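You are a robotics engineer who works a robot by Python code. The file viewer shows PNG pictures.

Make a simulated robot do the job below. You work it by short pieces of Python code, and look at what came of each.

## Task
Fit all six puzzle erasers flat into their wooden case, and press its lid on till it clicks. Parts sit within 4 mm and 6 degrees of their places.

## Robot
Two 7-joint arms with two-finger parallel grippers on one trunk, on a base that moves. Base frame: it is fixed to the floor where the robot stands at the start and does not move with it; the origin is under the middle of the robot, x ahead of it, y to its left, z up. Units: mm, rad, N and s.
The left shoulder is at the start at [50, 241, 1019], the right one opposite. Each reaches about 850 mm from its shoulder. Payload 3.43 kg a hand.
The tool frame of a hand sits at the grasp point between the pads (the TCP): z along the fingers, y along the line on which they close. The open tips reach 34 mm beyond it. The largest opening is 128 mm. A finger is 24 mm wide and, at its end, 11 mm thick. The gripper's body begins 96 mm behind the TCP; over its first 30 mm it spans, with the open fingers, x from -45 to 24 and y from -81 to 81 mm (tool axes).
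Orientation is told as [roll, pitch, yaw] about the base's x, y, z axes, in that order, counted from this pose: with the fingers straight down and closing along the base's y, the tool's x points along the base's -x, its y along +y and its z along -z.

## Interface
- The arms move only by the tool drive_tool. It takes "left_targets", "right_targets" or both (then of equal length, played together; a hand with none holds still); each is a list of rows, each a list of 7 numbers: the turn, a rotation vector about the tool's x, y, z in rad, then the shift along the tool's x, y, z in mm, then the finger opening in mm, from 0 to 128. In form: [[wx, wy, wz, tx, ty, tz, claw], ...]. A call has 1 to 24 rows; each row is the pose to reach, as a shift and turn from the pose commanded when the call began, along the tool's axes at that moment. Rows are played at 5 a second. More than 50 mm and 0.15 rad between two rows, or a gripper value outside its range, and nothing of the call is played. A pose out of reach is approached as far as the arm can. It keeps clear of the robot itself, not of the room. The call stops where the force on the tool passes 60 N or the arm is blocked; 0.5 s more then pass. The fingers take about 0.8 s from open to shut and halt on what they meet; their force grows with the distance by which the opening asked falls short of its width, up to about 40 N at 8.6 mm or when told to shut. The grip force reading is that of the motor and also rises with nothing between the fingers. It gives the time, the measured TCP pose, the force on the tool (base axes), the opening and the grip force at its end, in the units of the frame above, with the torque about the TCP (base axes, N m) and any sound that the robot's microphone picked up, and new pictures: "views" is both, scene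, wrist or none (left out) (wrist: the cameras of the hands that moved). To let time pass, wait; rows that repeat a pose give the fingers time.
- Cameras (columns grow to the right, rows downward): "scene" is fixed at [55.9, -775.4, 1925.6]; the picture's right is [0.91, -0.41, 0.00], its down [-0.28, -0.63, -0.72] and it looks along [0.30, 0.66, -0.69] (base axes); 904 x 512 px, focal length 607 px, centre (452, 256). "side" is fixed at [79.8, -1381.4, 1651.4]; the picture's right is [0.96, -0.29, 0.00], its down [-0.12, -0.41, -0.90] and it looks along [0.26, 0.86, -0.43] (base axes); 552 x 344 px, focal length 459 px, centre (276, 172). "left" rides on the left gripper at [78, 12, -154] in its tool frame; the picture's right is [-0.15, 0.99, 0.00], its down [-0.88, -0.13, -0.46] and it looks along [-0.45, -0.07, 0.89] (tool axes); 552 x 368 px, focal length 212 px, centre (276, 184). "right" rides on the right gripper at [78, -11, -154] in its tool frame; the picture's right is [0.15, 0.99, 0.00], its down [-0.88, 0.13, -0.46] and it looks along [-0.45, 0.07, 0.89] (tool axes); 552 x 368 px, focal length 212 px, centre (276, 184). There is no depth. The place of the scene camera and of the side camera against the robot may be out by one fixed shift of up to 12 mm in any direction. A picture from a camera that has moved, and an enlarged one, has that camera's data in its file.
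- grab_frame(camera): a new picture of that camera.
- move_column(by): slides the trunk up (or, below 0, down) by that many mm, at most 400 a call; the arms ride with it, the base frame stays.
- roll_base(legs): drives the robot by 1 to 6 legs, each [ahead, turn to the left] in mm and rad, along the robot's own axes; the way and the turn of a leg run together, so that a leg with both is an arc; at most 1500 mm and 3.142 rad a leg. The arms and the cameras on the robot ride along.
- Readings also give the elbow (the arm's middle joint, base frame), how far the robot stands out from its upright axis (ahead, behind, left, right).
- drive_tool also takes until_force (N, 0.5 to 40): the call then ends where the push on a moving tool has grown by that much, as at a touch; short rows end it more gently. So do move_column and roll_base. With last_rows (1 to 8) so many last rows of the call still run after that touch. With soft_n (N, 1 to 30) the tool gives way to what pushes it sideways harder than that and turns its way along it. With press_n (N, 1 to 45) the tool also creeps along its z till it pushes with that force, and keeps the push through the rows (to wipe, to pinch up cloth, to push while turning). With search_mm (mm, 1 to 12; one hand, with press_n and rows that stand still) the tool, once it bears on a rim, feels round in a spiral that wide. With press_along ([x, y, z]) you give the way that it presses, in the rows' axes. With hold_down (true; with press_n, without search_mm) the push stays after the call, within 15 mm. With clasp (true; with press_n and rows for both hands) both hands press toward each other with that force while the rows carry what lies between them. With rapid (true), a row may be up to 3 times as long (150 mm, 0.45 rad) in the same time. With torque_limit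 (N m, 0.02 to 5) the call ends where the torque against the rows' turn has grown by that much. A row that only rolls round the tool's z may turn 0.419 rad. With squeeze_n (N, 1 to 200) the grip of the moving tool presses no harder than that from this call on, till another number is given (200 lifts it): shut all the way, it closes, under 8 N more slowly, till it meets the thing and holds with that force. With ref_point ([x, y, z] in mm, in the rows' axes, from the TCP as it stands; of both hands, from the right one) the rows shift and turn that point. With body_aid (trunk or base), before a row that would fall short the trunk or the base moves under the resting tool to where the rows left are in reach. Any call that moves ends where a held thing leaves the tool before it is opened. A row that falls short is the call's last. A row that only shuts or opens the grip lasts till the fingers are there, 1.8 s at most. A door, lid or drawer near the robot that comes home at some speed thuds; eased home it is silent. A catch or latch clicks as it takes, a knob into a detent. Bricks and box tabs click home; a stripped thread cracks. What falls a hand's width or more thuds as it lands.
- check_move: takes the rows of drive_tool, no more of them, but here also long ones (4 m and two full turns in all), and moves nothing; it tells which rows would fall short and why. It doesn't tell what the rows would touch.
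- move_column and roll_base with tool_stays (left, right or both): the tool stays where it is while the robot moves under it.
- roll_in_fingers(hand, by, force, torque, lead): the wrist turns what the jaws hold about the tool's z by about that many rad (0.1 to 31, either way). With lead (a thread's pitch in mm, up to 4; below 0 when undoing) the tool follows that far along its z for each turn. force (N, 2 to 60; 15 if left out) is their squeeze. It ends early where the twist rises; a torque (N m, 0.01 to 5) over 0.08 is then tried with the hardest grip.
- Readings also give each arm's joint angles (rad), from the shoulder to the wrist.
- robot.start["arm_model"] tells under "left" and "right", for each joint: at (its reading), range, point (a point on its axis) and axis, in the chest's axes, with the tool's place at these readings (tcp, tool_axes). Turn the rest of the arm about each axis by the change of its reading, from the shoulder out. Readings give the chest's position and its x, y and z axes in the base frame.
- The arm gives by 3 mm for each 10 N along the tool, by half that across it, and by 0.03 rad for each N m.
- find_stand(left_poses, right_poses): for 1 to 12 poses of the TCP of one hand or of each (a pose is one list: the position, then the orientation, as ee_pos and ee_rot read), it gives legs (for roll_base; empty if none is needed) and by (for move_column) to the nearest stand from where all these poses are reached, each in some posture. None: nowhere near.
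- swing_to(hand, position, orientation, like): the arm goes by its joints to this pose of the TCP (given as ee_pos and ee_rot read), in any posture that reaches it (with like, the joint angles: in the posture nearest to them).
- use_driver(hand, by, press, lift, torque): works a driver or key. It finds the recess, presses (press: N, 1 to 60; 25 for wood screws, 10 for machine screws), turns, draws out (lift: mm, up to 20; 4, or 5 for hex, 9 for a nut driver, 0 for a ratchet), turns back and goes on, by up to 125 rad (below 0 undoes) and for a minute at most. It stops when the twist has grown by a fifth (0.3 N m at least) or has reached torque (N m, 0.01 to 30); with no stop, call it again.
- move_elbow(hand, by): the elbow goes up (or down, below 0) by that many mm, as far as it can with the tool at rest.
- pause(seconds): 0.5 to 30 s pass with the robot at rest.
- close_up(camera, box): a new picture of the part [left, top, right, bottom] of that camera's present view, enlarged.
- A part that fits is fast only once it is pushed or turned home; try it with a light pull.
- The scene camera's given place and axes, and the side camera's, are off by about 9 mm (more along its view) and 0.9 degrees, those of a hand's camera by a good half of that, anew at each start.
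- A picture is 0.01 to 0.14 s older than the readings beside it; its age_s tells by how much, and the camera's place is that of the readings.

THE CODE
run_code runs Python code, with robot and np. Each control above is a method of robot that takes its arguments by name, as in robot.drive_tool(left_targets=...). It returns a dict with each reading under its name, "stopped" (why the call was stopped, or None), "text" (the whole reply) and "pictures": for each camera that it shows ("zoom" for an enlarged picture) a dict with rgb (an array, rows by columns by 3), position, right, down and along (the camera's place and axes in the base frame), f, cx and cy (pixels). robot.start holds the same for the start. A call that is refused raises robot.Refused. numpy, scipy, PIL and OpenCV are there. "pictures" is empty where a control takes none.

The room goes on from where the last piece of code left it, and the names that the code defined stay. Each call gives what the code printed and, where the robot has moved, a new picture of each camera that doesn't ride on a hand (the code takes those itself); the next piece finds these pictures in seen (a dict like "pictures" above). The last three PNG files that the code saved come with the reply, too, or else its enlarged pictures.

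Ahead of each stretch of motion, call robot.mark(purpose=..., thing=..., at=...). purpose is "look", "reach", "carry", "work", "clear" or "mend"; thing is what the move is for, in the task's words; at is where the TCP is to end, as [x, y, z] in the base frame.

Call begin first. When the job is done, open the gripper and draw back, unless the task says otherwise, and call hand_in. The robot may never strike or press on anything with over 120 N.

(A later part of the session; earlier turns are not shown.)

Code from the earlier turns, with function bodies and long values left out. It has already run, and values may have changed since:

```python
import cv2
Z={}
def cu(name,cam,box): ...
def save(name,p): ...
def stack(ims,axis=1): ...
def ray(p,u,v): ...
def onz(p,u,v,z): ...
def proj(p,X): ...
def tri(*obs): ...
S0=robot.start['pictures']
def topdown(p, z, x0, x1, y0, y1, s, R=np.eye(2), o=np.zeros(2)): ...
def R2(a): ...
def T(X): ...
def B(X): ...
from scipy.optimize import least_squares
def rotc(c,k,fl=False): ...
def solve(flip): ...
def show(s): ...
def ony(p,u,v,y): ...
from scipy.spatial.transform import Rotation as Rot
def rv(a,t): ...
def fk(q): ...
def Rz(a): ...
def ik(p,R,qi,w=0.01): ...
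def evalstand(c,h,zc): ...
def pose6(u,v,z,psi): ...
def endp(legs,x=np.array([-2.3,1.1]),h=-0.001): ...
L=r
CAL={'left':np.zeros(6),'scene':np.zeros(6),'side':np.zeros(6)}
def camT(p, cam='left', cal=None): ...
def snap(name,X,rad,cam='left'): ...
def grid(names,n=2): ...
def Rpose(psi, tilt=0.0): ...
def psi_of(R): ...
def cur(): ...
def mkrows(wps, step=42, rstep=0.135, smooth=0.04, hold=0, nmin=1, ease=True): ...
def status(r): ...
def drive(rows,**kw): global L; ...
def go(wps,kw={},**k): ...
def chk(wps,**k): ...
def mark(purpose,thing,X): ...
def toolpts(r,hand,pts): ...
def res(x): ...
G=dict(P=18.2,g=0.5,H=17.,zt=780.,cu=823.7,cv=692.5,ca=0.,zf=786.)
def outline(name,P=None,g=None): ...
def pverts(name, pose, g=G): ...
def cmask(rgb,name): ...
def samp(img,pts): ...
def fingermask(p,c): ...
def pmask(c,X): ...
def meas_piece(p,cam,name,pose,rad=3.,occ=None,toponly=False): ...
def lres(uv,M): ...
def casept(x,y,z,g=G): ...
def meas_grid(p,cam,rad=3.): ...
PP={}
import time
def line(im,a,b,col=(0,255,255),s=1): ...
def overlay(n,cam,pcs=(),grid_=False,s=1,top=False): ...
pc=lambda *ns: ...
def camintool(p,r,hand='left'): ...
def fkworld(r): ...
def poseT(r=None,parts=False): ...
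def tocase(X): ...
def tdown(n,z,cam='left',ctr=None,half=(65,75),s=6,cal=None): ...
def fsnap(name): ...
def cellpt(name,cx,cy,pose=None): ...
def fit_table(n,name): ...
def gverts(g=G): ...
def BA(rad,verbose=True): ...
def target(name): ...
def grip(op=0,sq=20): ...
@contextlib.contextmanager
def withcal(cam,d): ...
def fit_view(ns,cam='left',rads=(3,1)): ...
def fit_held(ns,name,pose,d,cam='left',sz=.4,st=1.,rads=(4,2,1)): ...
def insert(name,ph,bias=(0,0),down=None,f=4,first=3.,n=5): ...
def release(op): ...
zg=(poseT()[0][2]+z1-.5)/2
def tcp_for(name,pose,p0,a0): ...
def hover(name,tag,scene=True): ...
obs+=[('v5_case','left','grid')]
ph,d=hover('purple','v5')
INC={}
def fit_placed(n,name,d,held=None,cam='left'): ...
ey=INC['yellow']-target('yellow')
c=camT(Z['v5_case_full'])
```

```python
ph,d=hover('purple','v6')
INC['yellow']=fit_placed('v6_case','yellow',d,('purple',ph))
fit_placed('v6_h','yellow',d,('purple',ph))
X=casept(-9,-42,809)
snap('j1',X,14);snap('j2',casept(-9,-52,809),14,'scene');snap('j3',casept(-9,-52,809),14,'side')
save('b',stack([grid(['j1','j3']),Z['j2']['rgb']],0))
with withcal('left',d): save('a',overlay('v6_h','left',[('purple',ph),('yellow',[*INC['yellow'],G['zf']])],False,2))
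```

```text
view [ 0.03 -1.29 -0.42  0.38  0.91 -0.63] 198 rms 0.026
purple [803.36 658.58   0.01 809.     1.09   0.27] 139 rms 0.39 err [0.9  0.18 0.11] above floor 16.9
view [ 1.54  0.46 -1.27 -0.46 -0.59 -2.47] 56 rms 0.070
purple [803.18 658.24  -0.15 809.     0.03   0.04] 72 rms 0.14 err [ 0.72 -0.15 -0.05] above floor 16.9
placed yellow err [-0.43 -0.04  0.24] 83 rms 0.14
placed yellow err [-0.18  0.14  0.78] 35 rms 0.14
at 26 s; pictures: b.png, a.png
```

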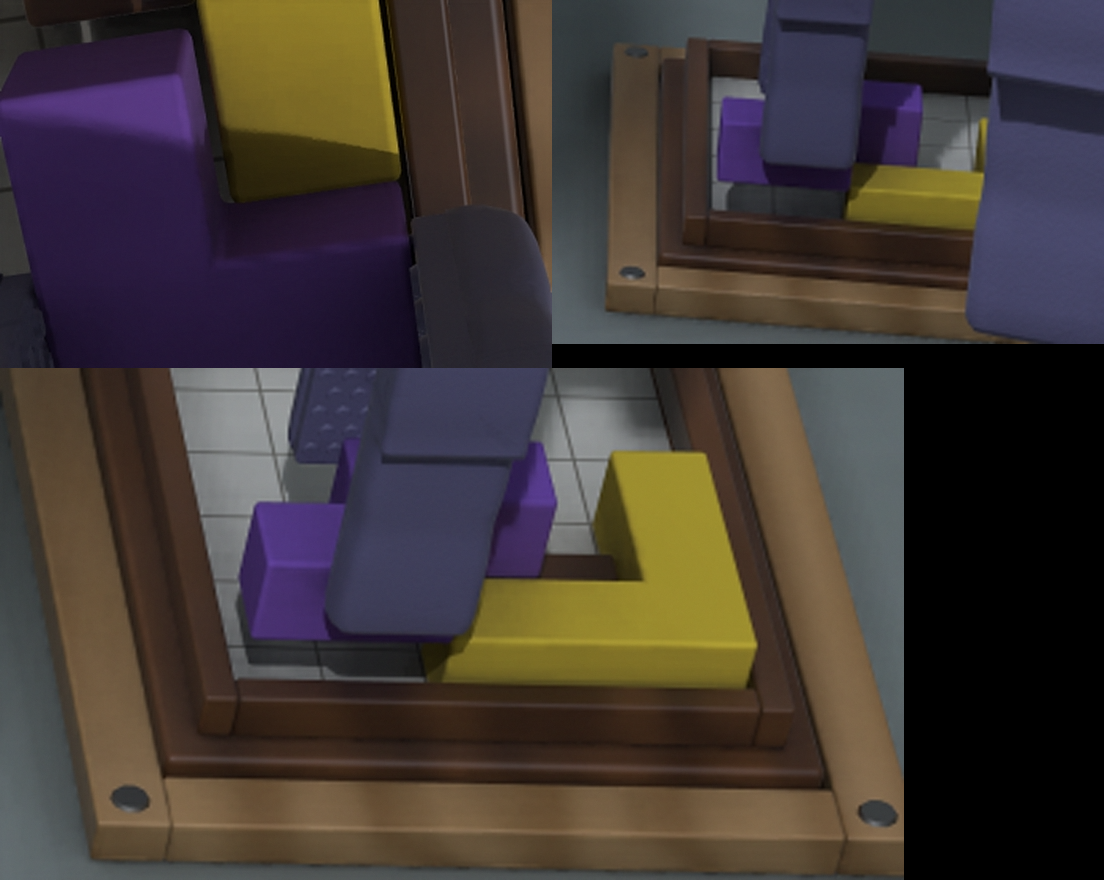

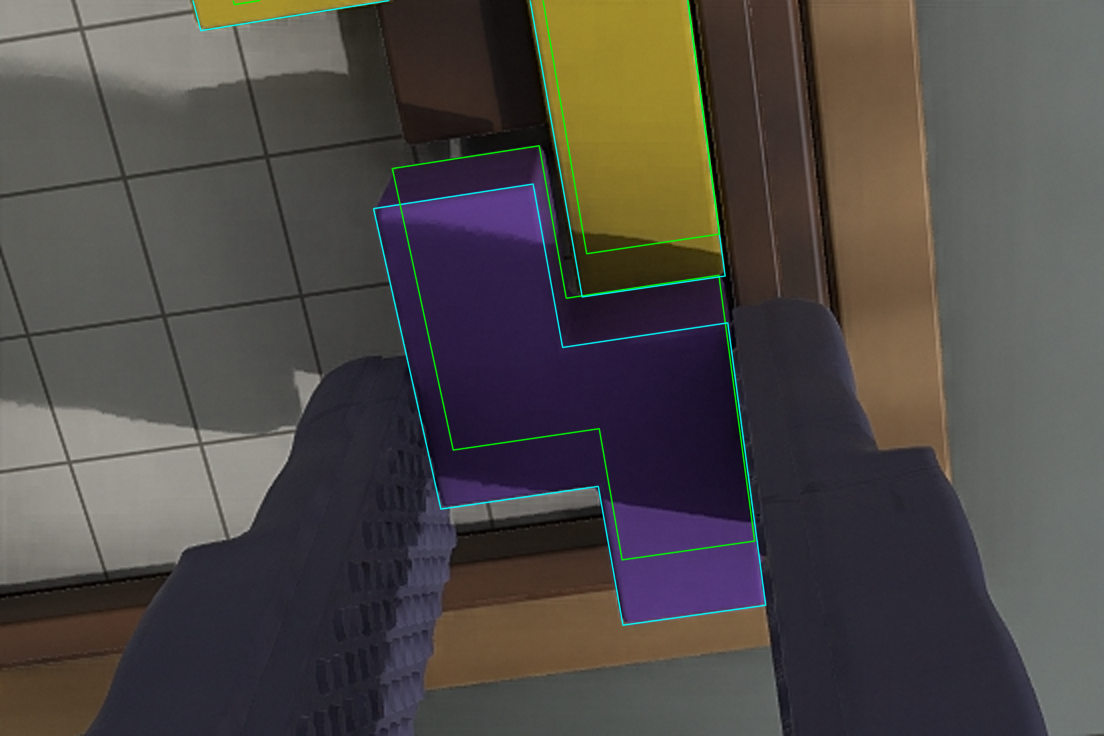

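```python
ph[:2]=target('purple')[:2]+[.8,0.];ph[2]=target('purple')[2]
p0,R0,a0=cur()
def sh(du,dv,dz,op=0.,da=0.): return [*map(float,R0.T@[0,0,np.radians(da)]),*map(float,R0.T@[du,dv,dz]),op]
r=drive([sh(-.9,0,.6),sh(-.9,0,0)]+[sh(-.9,0,-z) for z in(3,6,9,12,15,17)],until_force=4);status(r);print('went down',p0[2]-poseT()[0][2])
```

```text
t 28.6 stop stopped in row 8 (left hand): the force on the tool changed by as much as was asked; the commanded pose now lies on the row's line, as far along as the tool got | pos [797.6  658.65 837.54] psi 179.81 lean [0.16 0.01] F [0.36 0.4  0.2 ] M [-0.04  0.   -0.01] open 34.7 18.5
   q [ 1.72  1.87 -2.08  2.01 -1.78  1.26  0.43] elbow [ 531.  758. 1170.] chest [ 419.  228. 1190.]
    {"left joints allow a turn about the tool's z of": [3.316, -2.618], 'stopped in row 8 (left hand)': "the force on the tool changed by as much as was asked; the commanded pose now lies on the row's line, as far along as the tool got"}
went down 15.793540080067146
at 29 s; pictures: scene, side
```

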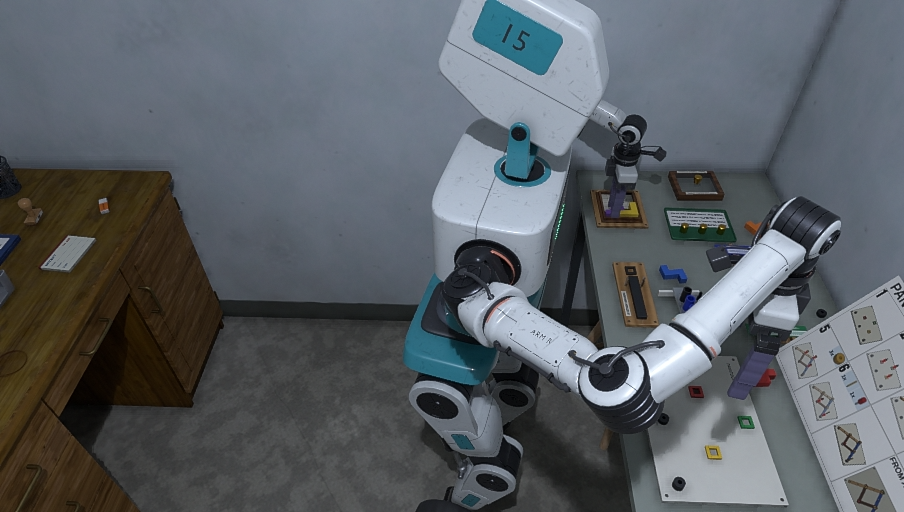

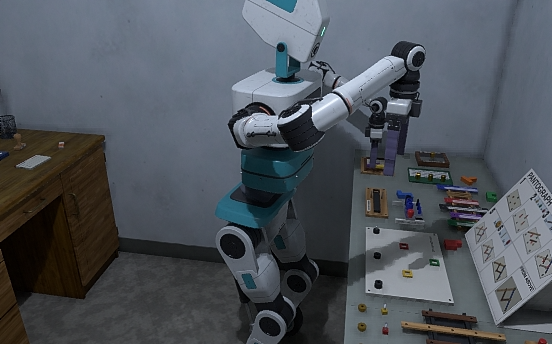

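```python
ph,d=hover('purple','v7')
```

```text
view [-0.96 -0.77  0.6   0.67  1.14 -1.78] 195 rms 0.025
purple [801.55 659.47   0.68 792.75   2.41   0.77] 106 rms 0.57 err [-0.91  1.07  0.78] above floor 0.6
view [ 0.43  0.94 -0.2  -0.38  0.2  -3.37] 57 rms 0.065
purple [802.05 659.14  -0.15 792.75  -0.02  -0.  ] 30 rms 0.37 err [-0.41  0.74 -0.05] above floor 0.6
at 29 s; pictures: a.png, b.png
```

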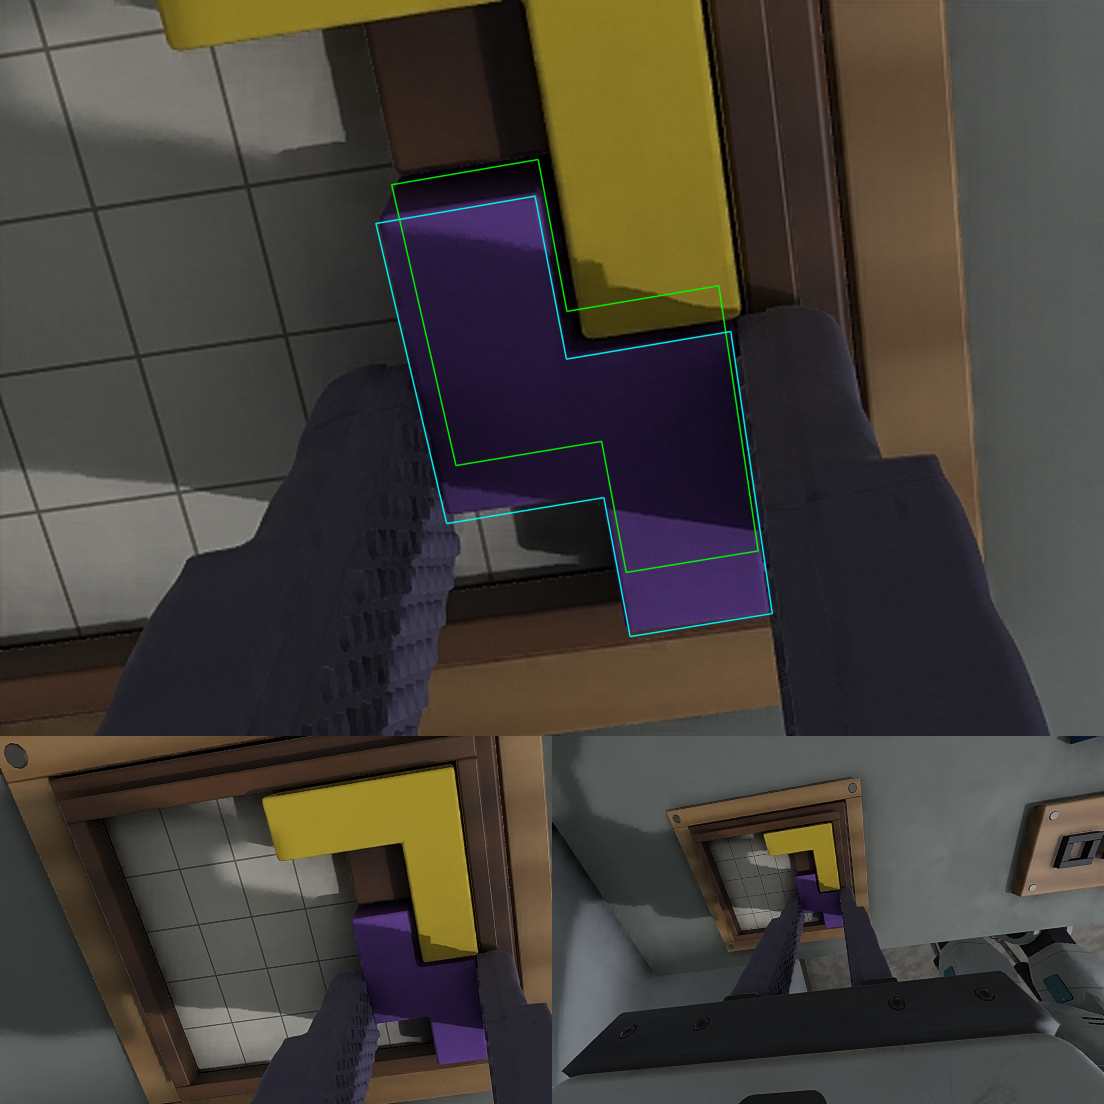

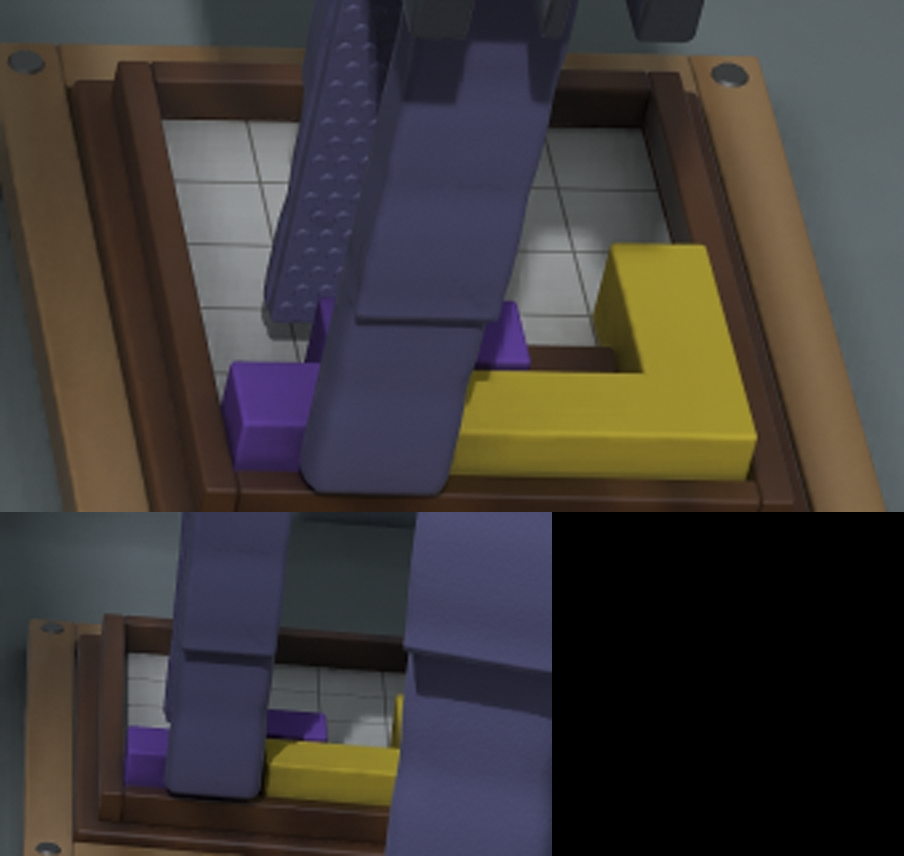

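```python
def held_now(n_old,d_old,ph_old,n_new,d_new):
    a=camT(Z[n_old],'left',CAL['left']+d_old);b=camT(Z[n_new],'left',CAL['left']+d_new)
    Ra=np.array([a['right'],a['down'],a['along']]).T;Rb=np.array([b['right'],b['down'],b['along']]).T;R=Rb@Ra.T
    X=R@(ph_old[[0,1,3]]-a['position'])+b['position']
    return np.r_[X[:2],ph_old[2]+np.degrees(Rot.from_matrix(R).as_rotvec()[2]),X[2]]
d5=fit_view(['v5_h','v5_case']);pn=held_now('v5_h',d5,np.array([802.0,657.78,-.18,814.6]),'v7_h',d);e=pn[:3]-target('purple');print(e,pn[3]-G['zf'])
p0,R0,a0=cur()
mark('clear','purple puzzle eraser',p0+[0,0,30])
dv=-float(np.clip(e[1],0,.8))
drive([sh(0,dv,0,46)])
pb=PP['blue'];gb=pb[:2]+R2(np.radians(pb[2]))@[0,4.8];ZG=824.5;psi=270+pb[2]
mark('reach','blue puzzle eraser',(*gb,ZG))
w=[(p0[0],p0[1],p0[2]+28,a0,46),(p0[0]+5,p0[1]-15,p0[2]+48,a0+6,55),(gb[0]-5,gb[1]+10,ZG+55,psi-4,68),(*gb,ZG+28,psi,68),(*gb,ZG,psi,68)]
go(w,step=26,smooth=.025)
```

```text
view [-0.04 -0.48 -0.24 -0.08  1.8  -0.41] 206 rms 0.027
[-0.54  1.09 -0.1 ] 0.6067954479192395
t 33.3 stop None | pos [920.44 435.15 823.65] psi 278.43 lean [0.23 0.06] F [-0.49 -0.13  0.2 ] M [0.03 0.01 0.  ] open 67.7 0.1
   q [ 1.6   1.03 -2.02  1.78 -1.65  1.15  2.73] elbow [ 761.  656. 1184.] chest [ 419.  228. 1187.]
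    {"left joints allow a turn about the tool's z of": [5.585, -0.175]}
at 33 s; pictures: scene, side
```

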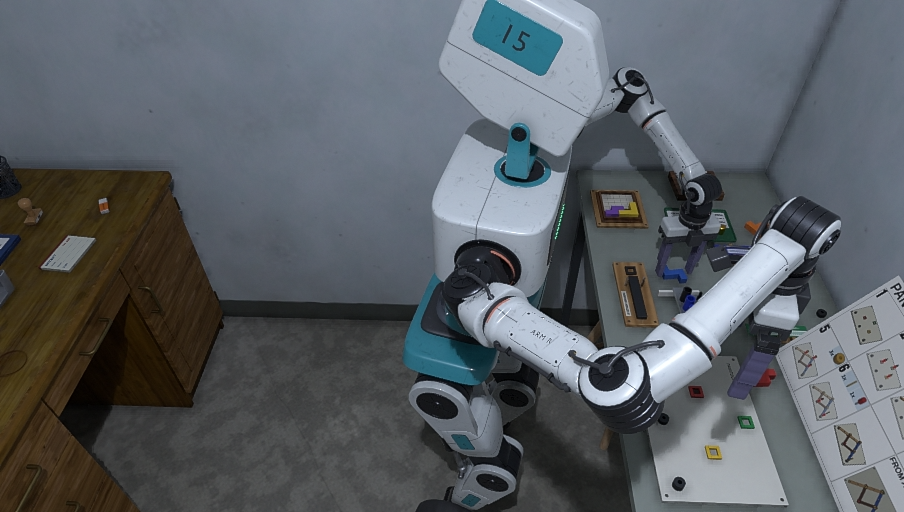

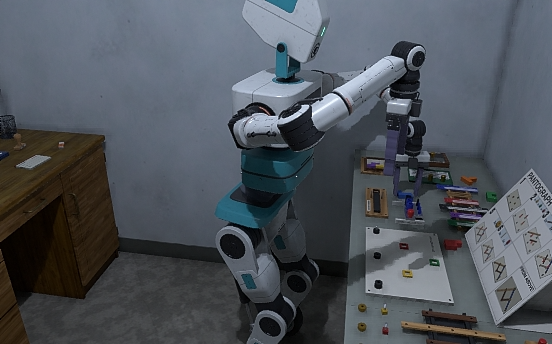

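```python
snap('v8_b',[*pb[:2],790],36);pq=fit_table('v8_b','blue')
p0,R0,a0=cur();print('offset',R2(-np.radians(pq[2]))@(p0[:2]-pq[:2]),a0-270-pq[2])
snap('v8_case',[G['cu'],G['cv'],G['zf']+5],[50,58]) if False else None
snap('sc_h',[825,685,800],52,'scene');ds=fit_view(['sc_h'],'scene')
for k in('yellow','purple'): fit_placed('sc_h',k,ds,cam='scene')
obs+=[('v8_b','left','blue'),('v6_case','left','grid'),('v7_case','left','grid')]
save('a',stack([grid(['v8_b','v8_b_full']),Z['sc_h']['rgb']],0))
```

```text
blue [918.7  429.92   8.2 ] 139 rms 0.14
offset [2.47 4.93] 0.23229704802882445
view [-0.4  -1.03 -0.06 -1.39  0.65 -2.97] 119 rms 0.067
placed yellow err [-0.21  0.69  0.13] 51 rms 0.05
placed purple err [-0.49  1.67  0.22] 36 rms 0.06
at 33 s; pictures: a.png
```

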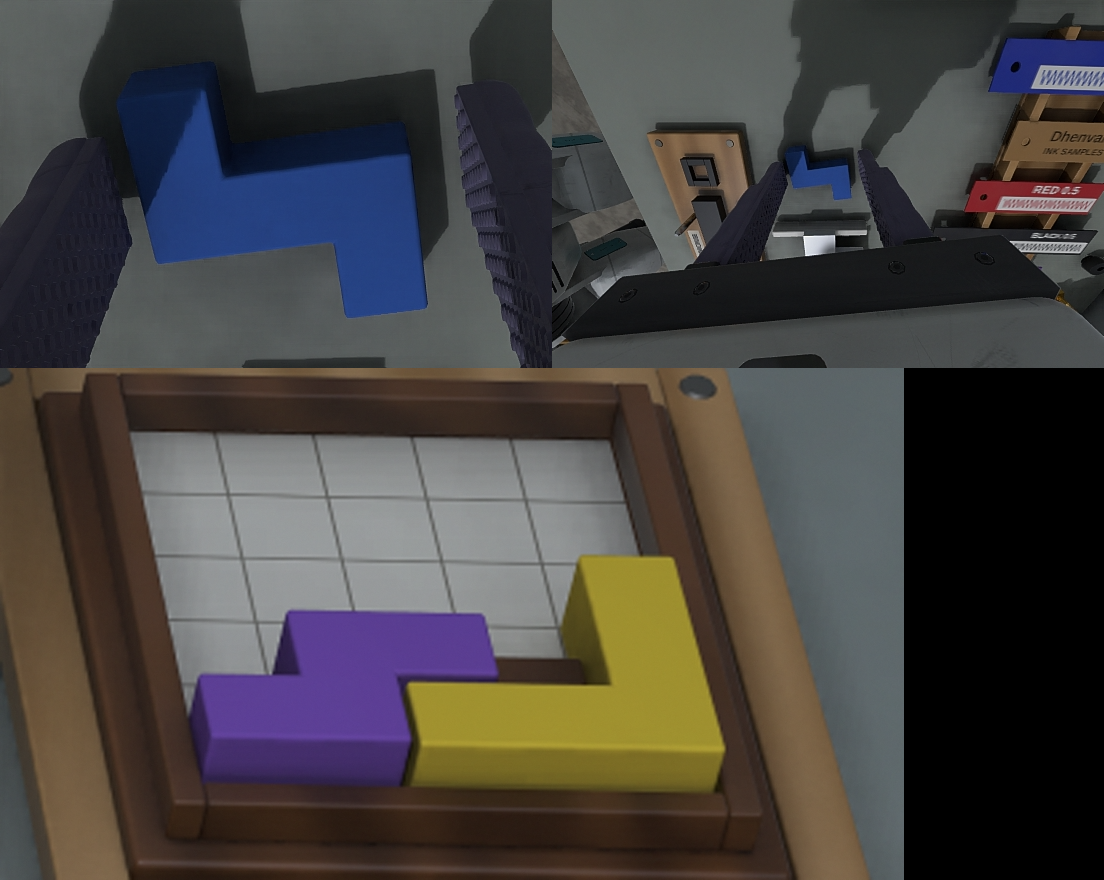

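```python
z1=poseT()[0][2]
r=drive([[0,0,0,0,-2.2,-.5,62],[0,0,0,0,-2.2,-.5,0]],squeeze_n=20);status(r)
zg=(poseT()[0][2]+z1+.3)/2;p0,R0,a0=cur()
if 50<L['left_opening']<55 and L['left_grasp_force']>10:
    tg,at=tcp_for('blue',pq,p0,a0);dz=G['zf']-G['zt']
    mark('carry','blue puzzle eraser',(*tg,zg+dz))
    go([(p0[0],p0[1],zg+45,a0,0),(*tg,zg+62,at,0),(*tg,zg+dz+21,at,0)],step=30,smooth=.04)
```

```text
t 34.5 stop None | pos [918.98 435.83 824.06] psi 278.48 lean [0.18 0.1 ] F [-0.45 -0.45  0.5 ] M [0.   0.01 0.03] open 52.7 17.9
   q [ 1.6   1.03 -2.02  1.79 -1.65  1.15  2.73] elbow [ 758.  657. 1186.] chest [ 419.  228. 1187.]
    {"left joints allow a turn about the tool's z of": [5.585, -0.175]}
t 37.9 stop None | pos [820.84 708.14 856.92] psi 269.89 lean [-0.25 -0.03] F [-0.14 -0.85 -0.9 ] M [ 0.04 -0.   -0.01] open 52.7 18.0
   q [ 1.74  1.86 -2.    1.84 -1.69  1.32  1.81] elbow [ 532.  761. 1170.] chest [ 419.  230. 1190.]
    {"left joints allow a turn about the tool's z of": [4.712, -1.222]}
at 38 s; pictures: scene, side
```

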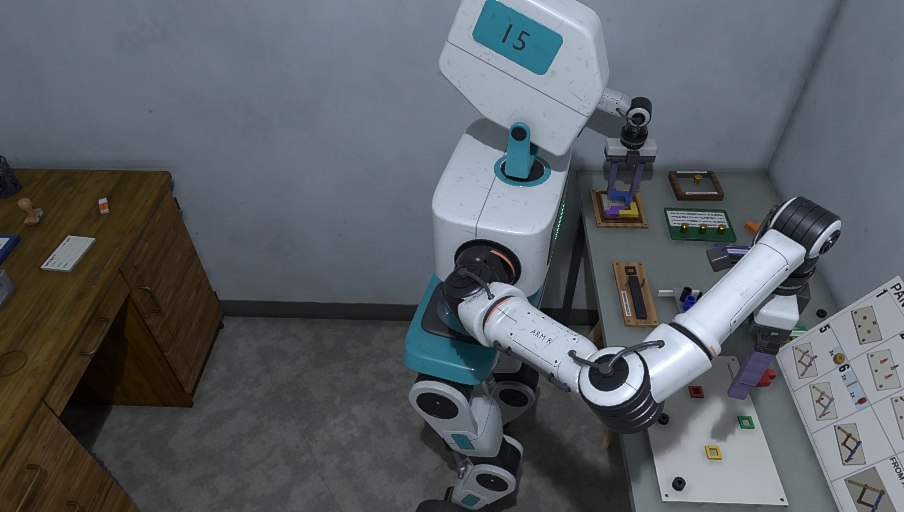

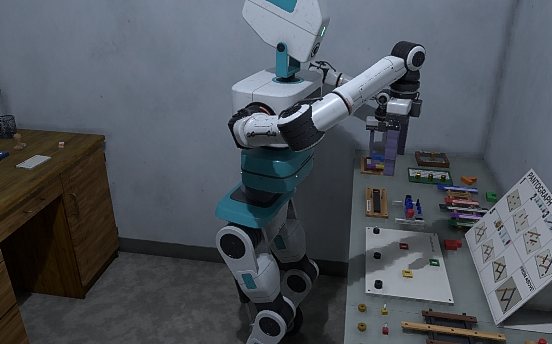

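```python
snap('v9_case',[G['cu'],G['cv'],G['zf']+5],[50,58]);obs+=[('v9_case','left','grid')]
BA(2.5,False);BA(1.2)
ph,d=hover('blue','v9')
for k in('yellow','purple'): INC[k]=fit_placed('v9_case',k,d,('blue',ph))
snap('v9_all',[G['cu'],G['cv'],G['zf']],[72,82]);save('c',Z['v9_all'])
```

```text
[[  6.     0.05   5.36   3.44  -0.04   0.41]
 [  7.02  -1.89  -3.31 -14.5   -7.24   6.57]
 [ -0.44   3.4   10.95  -8.46   2.48  -1.11]] sd [0.16 0.2  0.42 0.79 0.76 0.91]
{'P': (18.02, 0.03), 'g': (0.58, 0.03), 'H': (17.08, 0.08), 'zt': (781.27, 0.47), 'cu': (820.34, 0.21), 'cv': (694.0, 0.23), 'ca': (-0.11, 0.06), 'zf': (792.9, 0.47), 'Pg': (18.02, 0.02), 'fa': (12.02, 0.12), 'fb': (1.04, 0.12)}
{'blue': array([918.97, 430.11,   8.27]), 'green': array([1245.99,  481.03,   -8.67]), 'red': array([1044.43,  120.04,    2.6 ]), 'orange': array([1189.48,  613.5 ,   29.13]), 'yellow': array([786.39, 546.51,   1.37]), 'purple': array([869.87, 549.68, -16.26])}
{'v0': array([ 0.37, -0.26,  0.1 , -1.21,  0.16,  0.13]), 'v1': array([ 0.51,  0.04, -0.23,  1.43, -0.36,  0.8 ]), 'v2': array([ 0.1 ,  0.34, -0.22, -0.16, -0.51,  1.79]), 'v3': array([-0.45, -0.56, -0.21,  1.04,  0.24, -1.74]), 'v4': array([ 0.29,  0.36,  0.8 , -0.42,  0.23,  0.45]), 'v5': array([ 0.46, -0.08, -0.02, -0.2 ,  1.25, -0.21]), 'v6': array([ 0.44, -0.73, -0.31,  0.63,  0.81,  0.23]), 'v7': array([-0.41, -0.29,  0.69,  0.59,  0.42, -1.09]), 'v8': array([ 0.16,  0.11, -0.09, -0.23,  0.06, -0.04]), 'v9': array([ 0.03, -0.42, -0.64,  0.94,  0.29, -1.59])}
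[('case', 'grid', 209, 0.07), ('v0_case', 'grid', 173, 0.03), ('v1_case', 'grid', 215, 0.04), ('v1_case2', 'grid', 130, 0.02), ('yp', 'yellow', 123, 0.19), ('yp', 'purple', 117, 0.27), ('blue', 'blue', 128, 0.13), ('red', 'red', 110, 0.09), ('green', 'green', 116, 0.13), ('orange', 'orange', 122, 0.12), ('v0_yp', 'yellow', 178, 0.23), ('v0_yp', 'purple', 159, 0.33), ('v0_blue', 'blue', 137, 0.15), ('v0_or', 'orange', 133, 0.39), ('v0_red', 'red', 109, 0.07), ('v1_y', 'yellow', 156, 0.17), ('v1_p', 'purple', 106, 0.16), ('v1_b', 'blue', 153, 0.1), ('v1_o', 'orange', 94, 0.18), ('v2_y', 'yellow', 130, 0.2), ('v2_p', 'purple', 107, 0.14), ('v2_case', 'grid', 29, 0.01), ('v3_b', 'grid', 127, 0.07), ('v4_p', 'purple', 133, 0.21), ('v4_case', 'grid', 41, 0.04), ('v4_b', 'blue', 136, 0.14), ('v5_case', 'grid', 122, 0.03), ('v8_b', 'blue', 143, 0.16), ('v6_case', 'grid', 119, 0.03), ('v7_case', 'grid', 123, 0.03), ('v9_case', 'grid', 67, 0.03)]
view [ 0.02 -0.44 -0.74  0.75  0.45 -1.87] 125 rms 0.019
blue [821.12 704.09  -0.72 814.11   0.18   0.3 ] 199 rms 0.18 err [ 0.76  1.09 -0.61] above floor 21.2
view [-0.09  2.81  0.03  0.7   0.48 -3.29] 53 rms 0.061
blue [820.92 704.12   0.1  814.11  -0.04  -0.12] 100 rms 0.12 err [0.57 1.12 0.2 ] above floor 21.2
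placed yellow err [-0.39 -0.03 -0.01] 34 rms 0.04
placed purple err [-0.7   0.66  0.33] 42 rms 0.18
at 38 s; pictures: a.png, b.png, c.png
```

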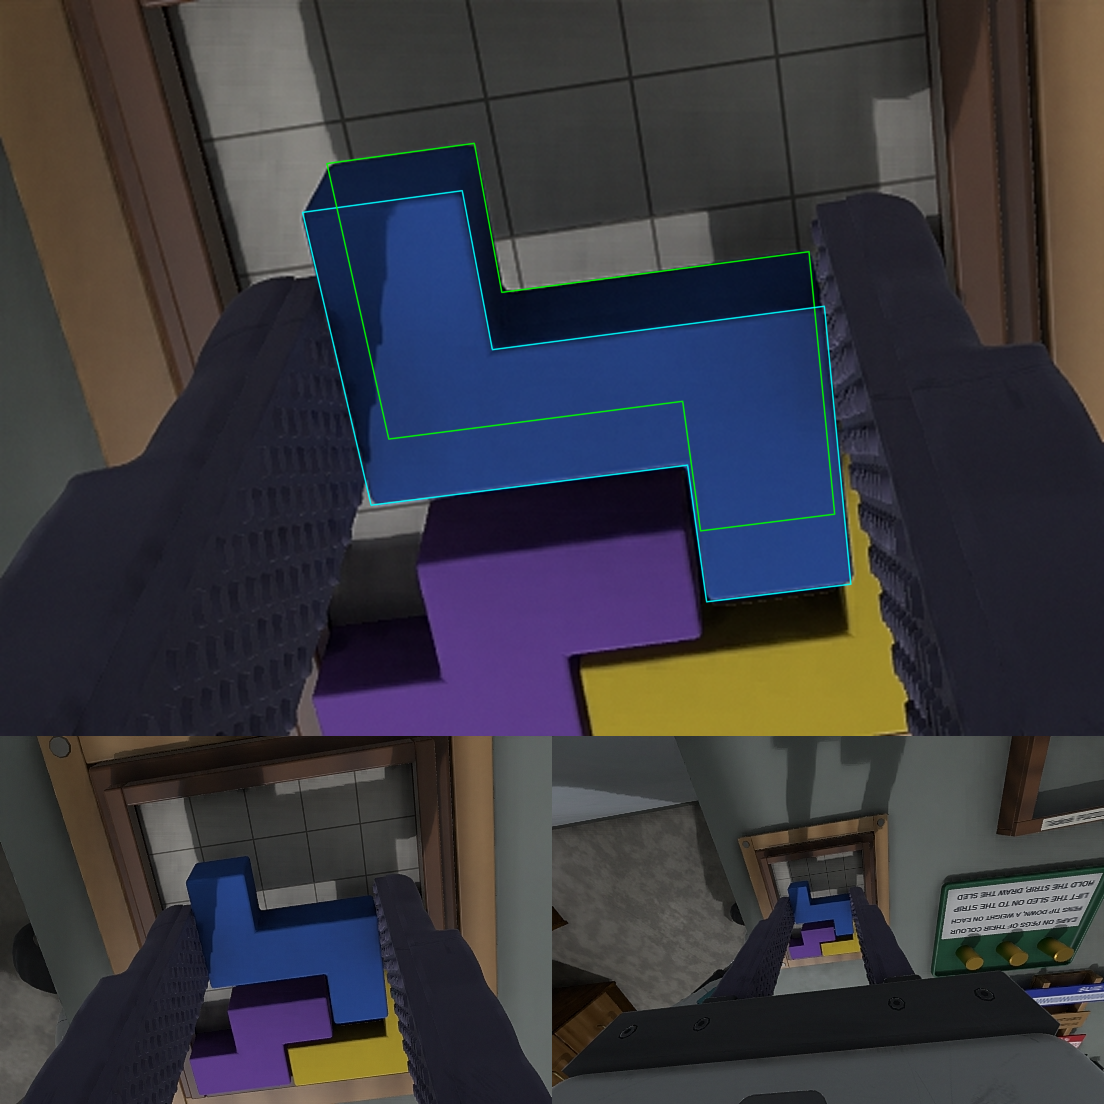

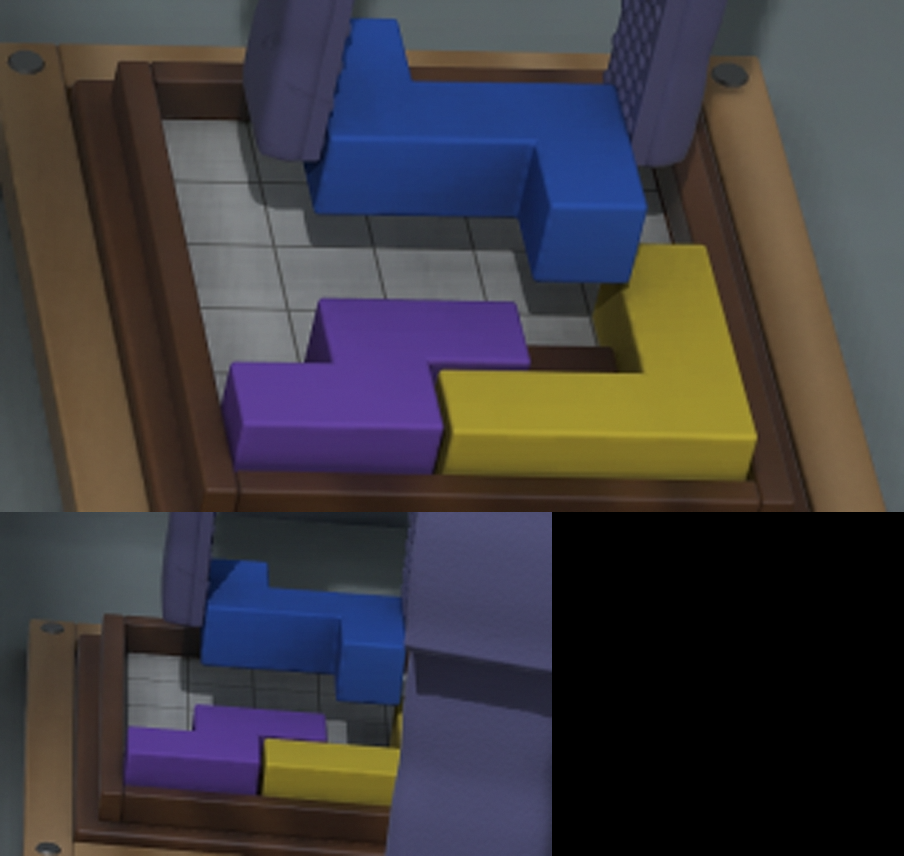

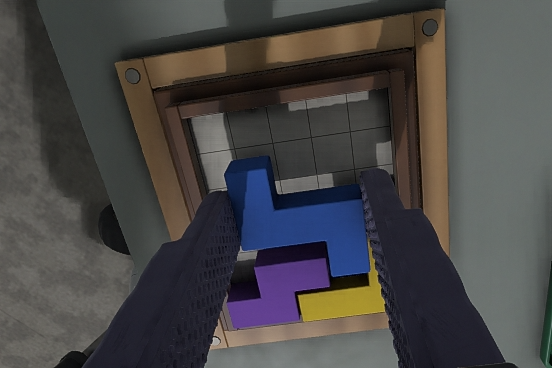

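```python
ph9=ph.copy();ph9[0]-=.1;ph9[2]=target('blue')[2]-.2;d9=d
insert('blue',ph9,bias=(-.3,.3),n=6,first=2.5,down=20.5)
```

```text
shift [-0.97 -0.79] 0.2 20.5
t 39.8 stop None | pos [820.1  706.59 836.33] psi 269.91 lean [-0.21 -0.05] F [-0.22  0.22 -0.3 ] M [0.   0.01 0.  ] open 52.7 18.4
   q [ 1.71  1.84 -2.05  1.82 -1.7   1.24  1.83] elbow [ 541.  760. 1170.] chest [ 419.  229. 1190.]
    {"left joints allow a turn about the tool's z of": [4.712, -1.047]}
went down 20.592434174975892
at 40 s; pictures: scene, side
```

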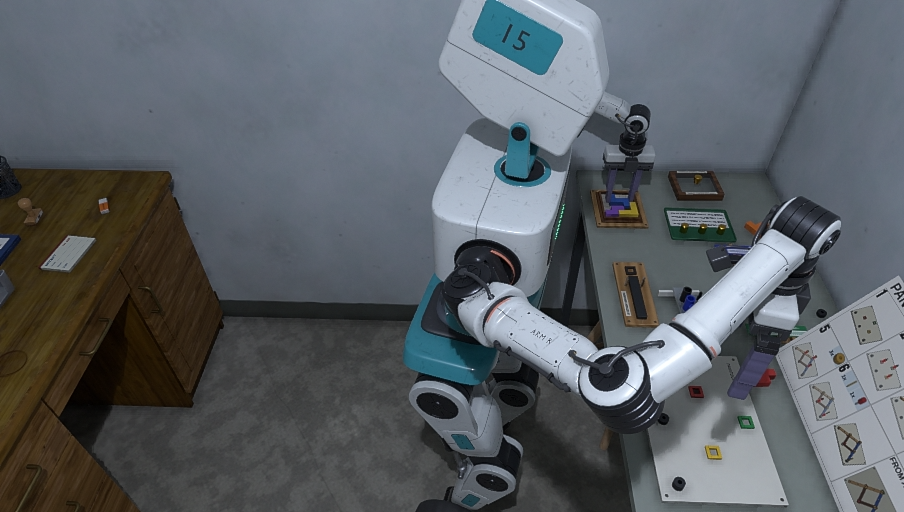

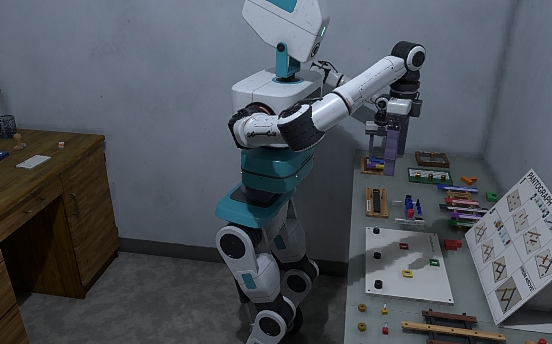

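```python
def after(name,tag,old,d_old,ph_old):
    snap(tag+'_h',[*target(name)[:2],805],36);snap(tag+'_case',[G['cu'],G['cv'],G['zf']+5],[50,58])
    d=fit_view([tag+'_h',tag+'_case']);pn=held_now(old,d_old,ph_old,tag+'_h',d);print('now err',pn[:3]-target(name),'above floor',pn[3]-G['zf'])
    snap('sc_h',[G['cu'],G['cv'],805],52,'scene');snap('sd_h',[G['cu'],G['cv'],805],52,'side')
    save('a',stack([grid([tag+'_h',tag+'_case']),Z['sc_h']['rgb'],Z['sd_h']['rgb']],0));return pn,d
pn,d=after('blue','v10','v9_h',d9,ph9)
snap('v10_all',[G['cu'],G['cv'],G['zf']],[72,82])
ds=fit_view(['sc_h'],'scene');fit_placed('sc_h','blue',ds,cam='scene')
```

```text
view [-0.34 -0.51 -1.04  1.2  -0.24 -2.26] 98 rms 0.023
now err [-0.13 -0.54 -0.19] above floor 0.8914525395506416
view [ 1.25  2.78 -1.25  0.76 -0.44 -2.83] 25 rms 0.066
placed blue err [0.29 0.67 0.25] 48 rms 0.14
at 40 s; pictures: a.png
```

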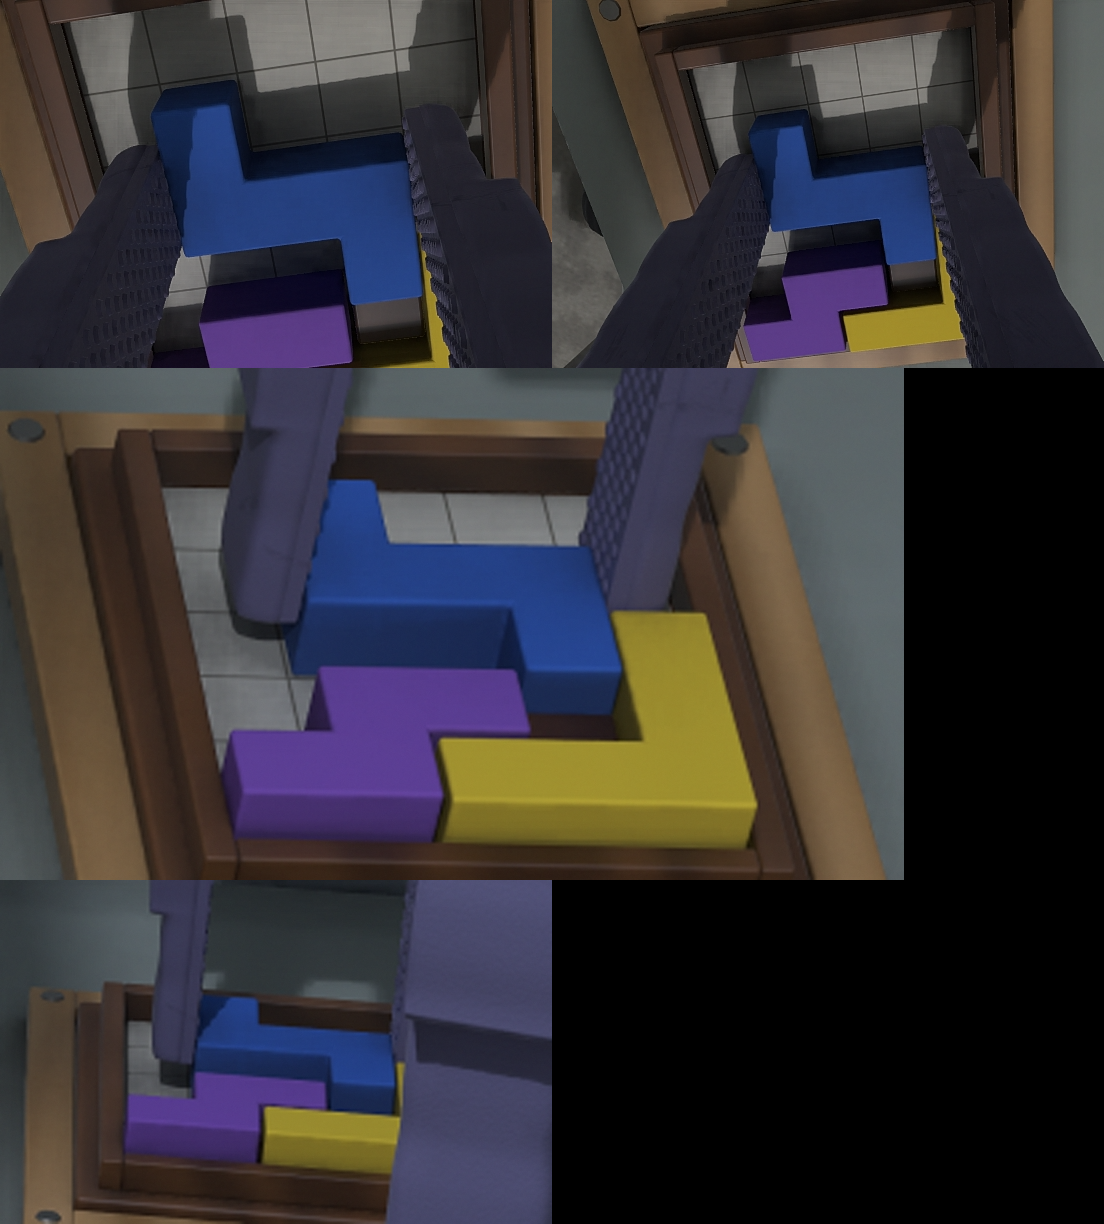

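```python
p0,R0,a0=cur()
r=drive([sh(0,1.1,-.3)]);status(r)
time.sleep(.3)
pn,d=after('blue','v11','v9_h',d9,ph9)
```

```text
t 40.2 stop None | pos [819.75 708.15 835.99] psi 269.90 lean [-0.23 -0.07] F [-0.04  0.09  0.  ] M [ 0.   -0.01  0.01] open 52.7 18.1
   q [ 1.71  1.84 -2.05  1.81 -1.7   1.24  1.82] elbow [ 538.  757. 1169.] chest [ 419.  229. 1190.]
    {"left joints allow a turn about the tool's z of": [4.712, -1.047]}
view [ 0.65  0.18 -0.81  0.04  1.05 -1.53] 94 rms 0.022
now err [-0.08  0.04 -0.18] above floor 0.8359071805587064
at 40 s; pictures: scene, side, a.png
```

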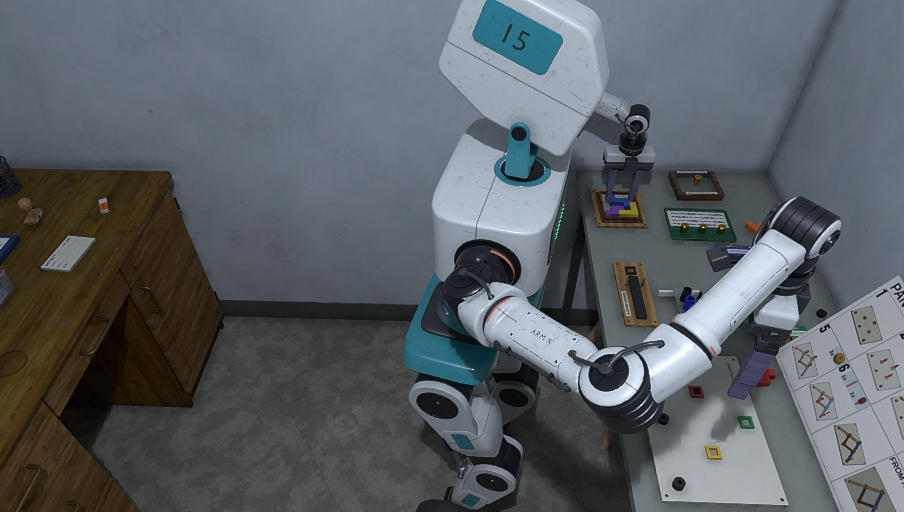

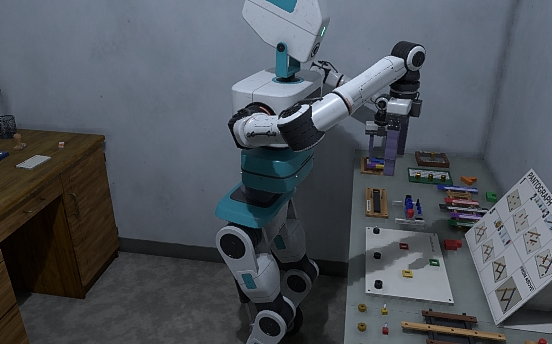

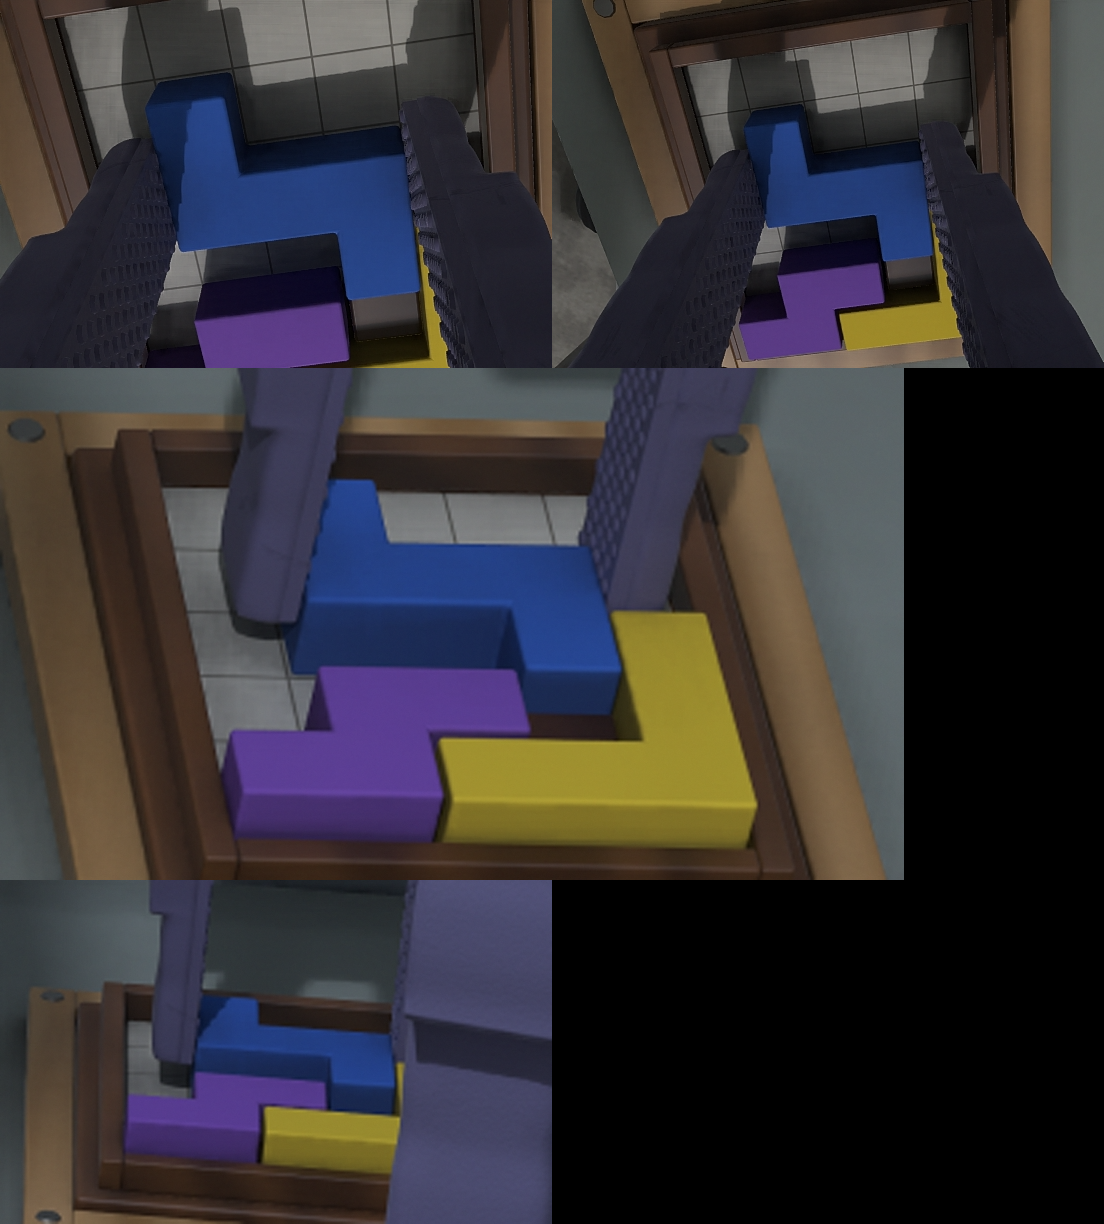

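```python
p0,R0,a0=cur()
mark('clear','blue puzzle eraser',p0+[0,0,75])
release(62)
go([(p0[0],p0[1],p0[2]+25,a0,62),(p0[0],p0[1],p0[2]+75,a0,100)],step=28)
time.sleep(.3)
snap('v12_case',[G['cu'],G['cv'],G['zf']+5],[50,58]);snap('v12_all',[G['cu'],G['cv'],G['zf']],[72,82]);snap('v12_a',casept(-10,-15,805),36);snap('v12_b',casept(0,30,795),[45,28])
snap('sc12',[G['cu'],G['cv'],805],52,'scene');snap('sd12',[G['cu'],G['cv'],805],52,'side');snap('v12_lid',[1069,801,800],[75,85])
mark('reach','orange puzzle eraser',(*PP['orange'][:2],826))
L=robot.roll_base(legs=[[160,0]]);status(L);print(L['robot x, y, heading'])
save('a',grid(['v12_case','v12_all','v12_a','v12_lid']))
```

```text
t 42.2 stop None | pos [821.24 705.57 911.27] psi 269.94 lean [-0.13  0.01] F [ 0.05  0.58 -0.5 ] M [-0.02  0.04  0.  ] open 100.1 0.1
   q [ 1.77  1.89 -1.85  1.88 -1.66  1.5   1.82] elbow [ 525.  761. 1168.] chest [ 420.  230. 1189.]
    {"left joints allow a turn about the tool's z of": [4.712, -1.047]}
t 43.9 stop None | pos [974.73 667.12 910.98] psi 269.92 lean [-0.02 -0.01] F [ 0.76 -1.07  1.1 ] M [ 0.02  0.02 -0.02] open 100.1 0.1
   q [ 1.77  1.89 -1.85  1.88 -1.66  1.5   1.82] elbow [ 678.  719. 1169.] chest [ 573.  191. 1189.]
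[601.3, -87.6, -0.711]
at 44 s; pictures: scene, side, a.png
```

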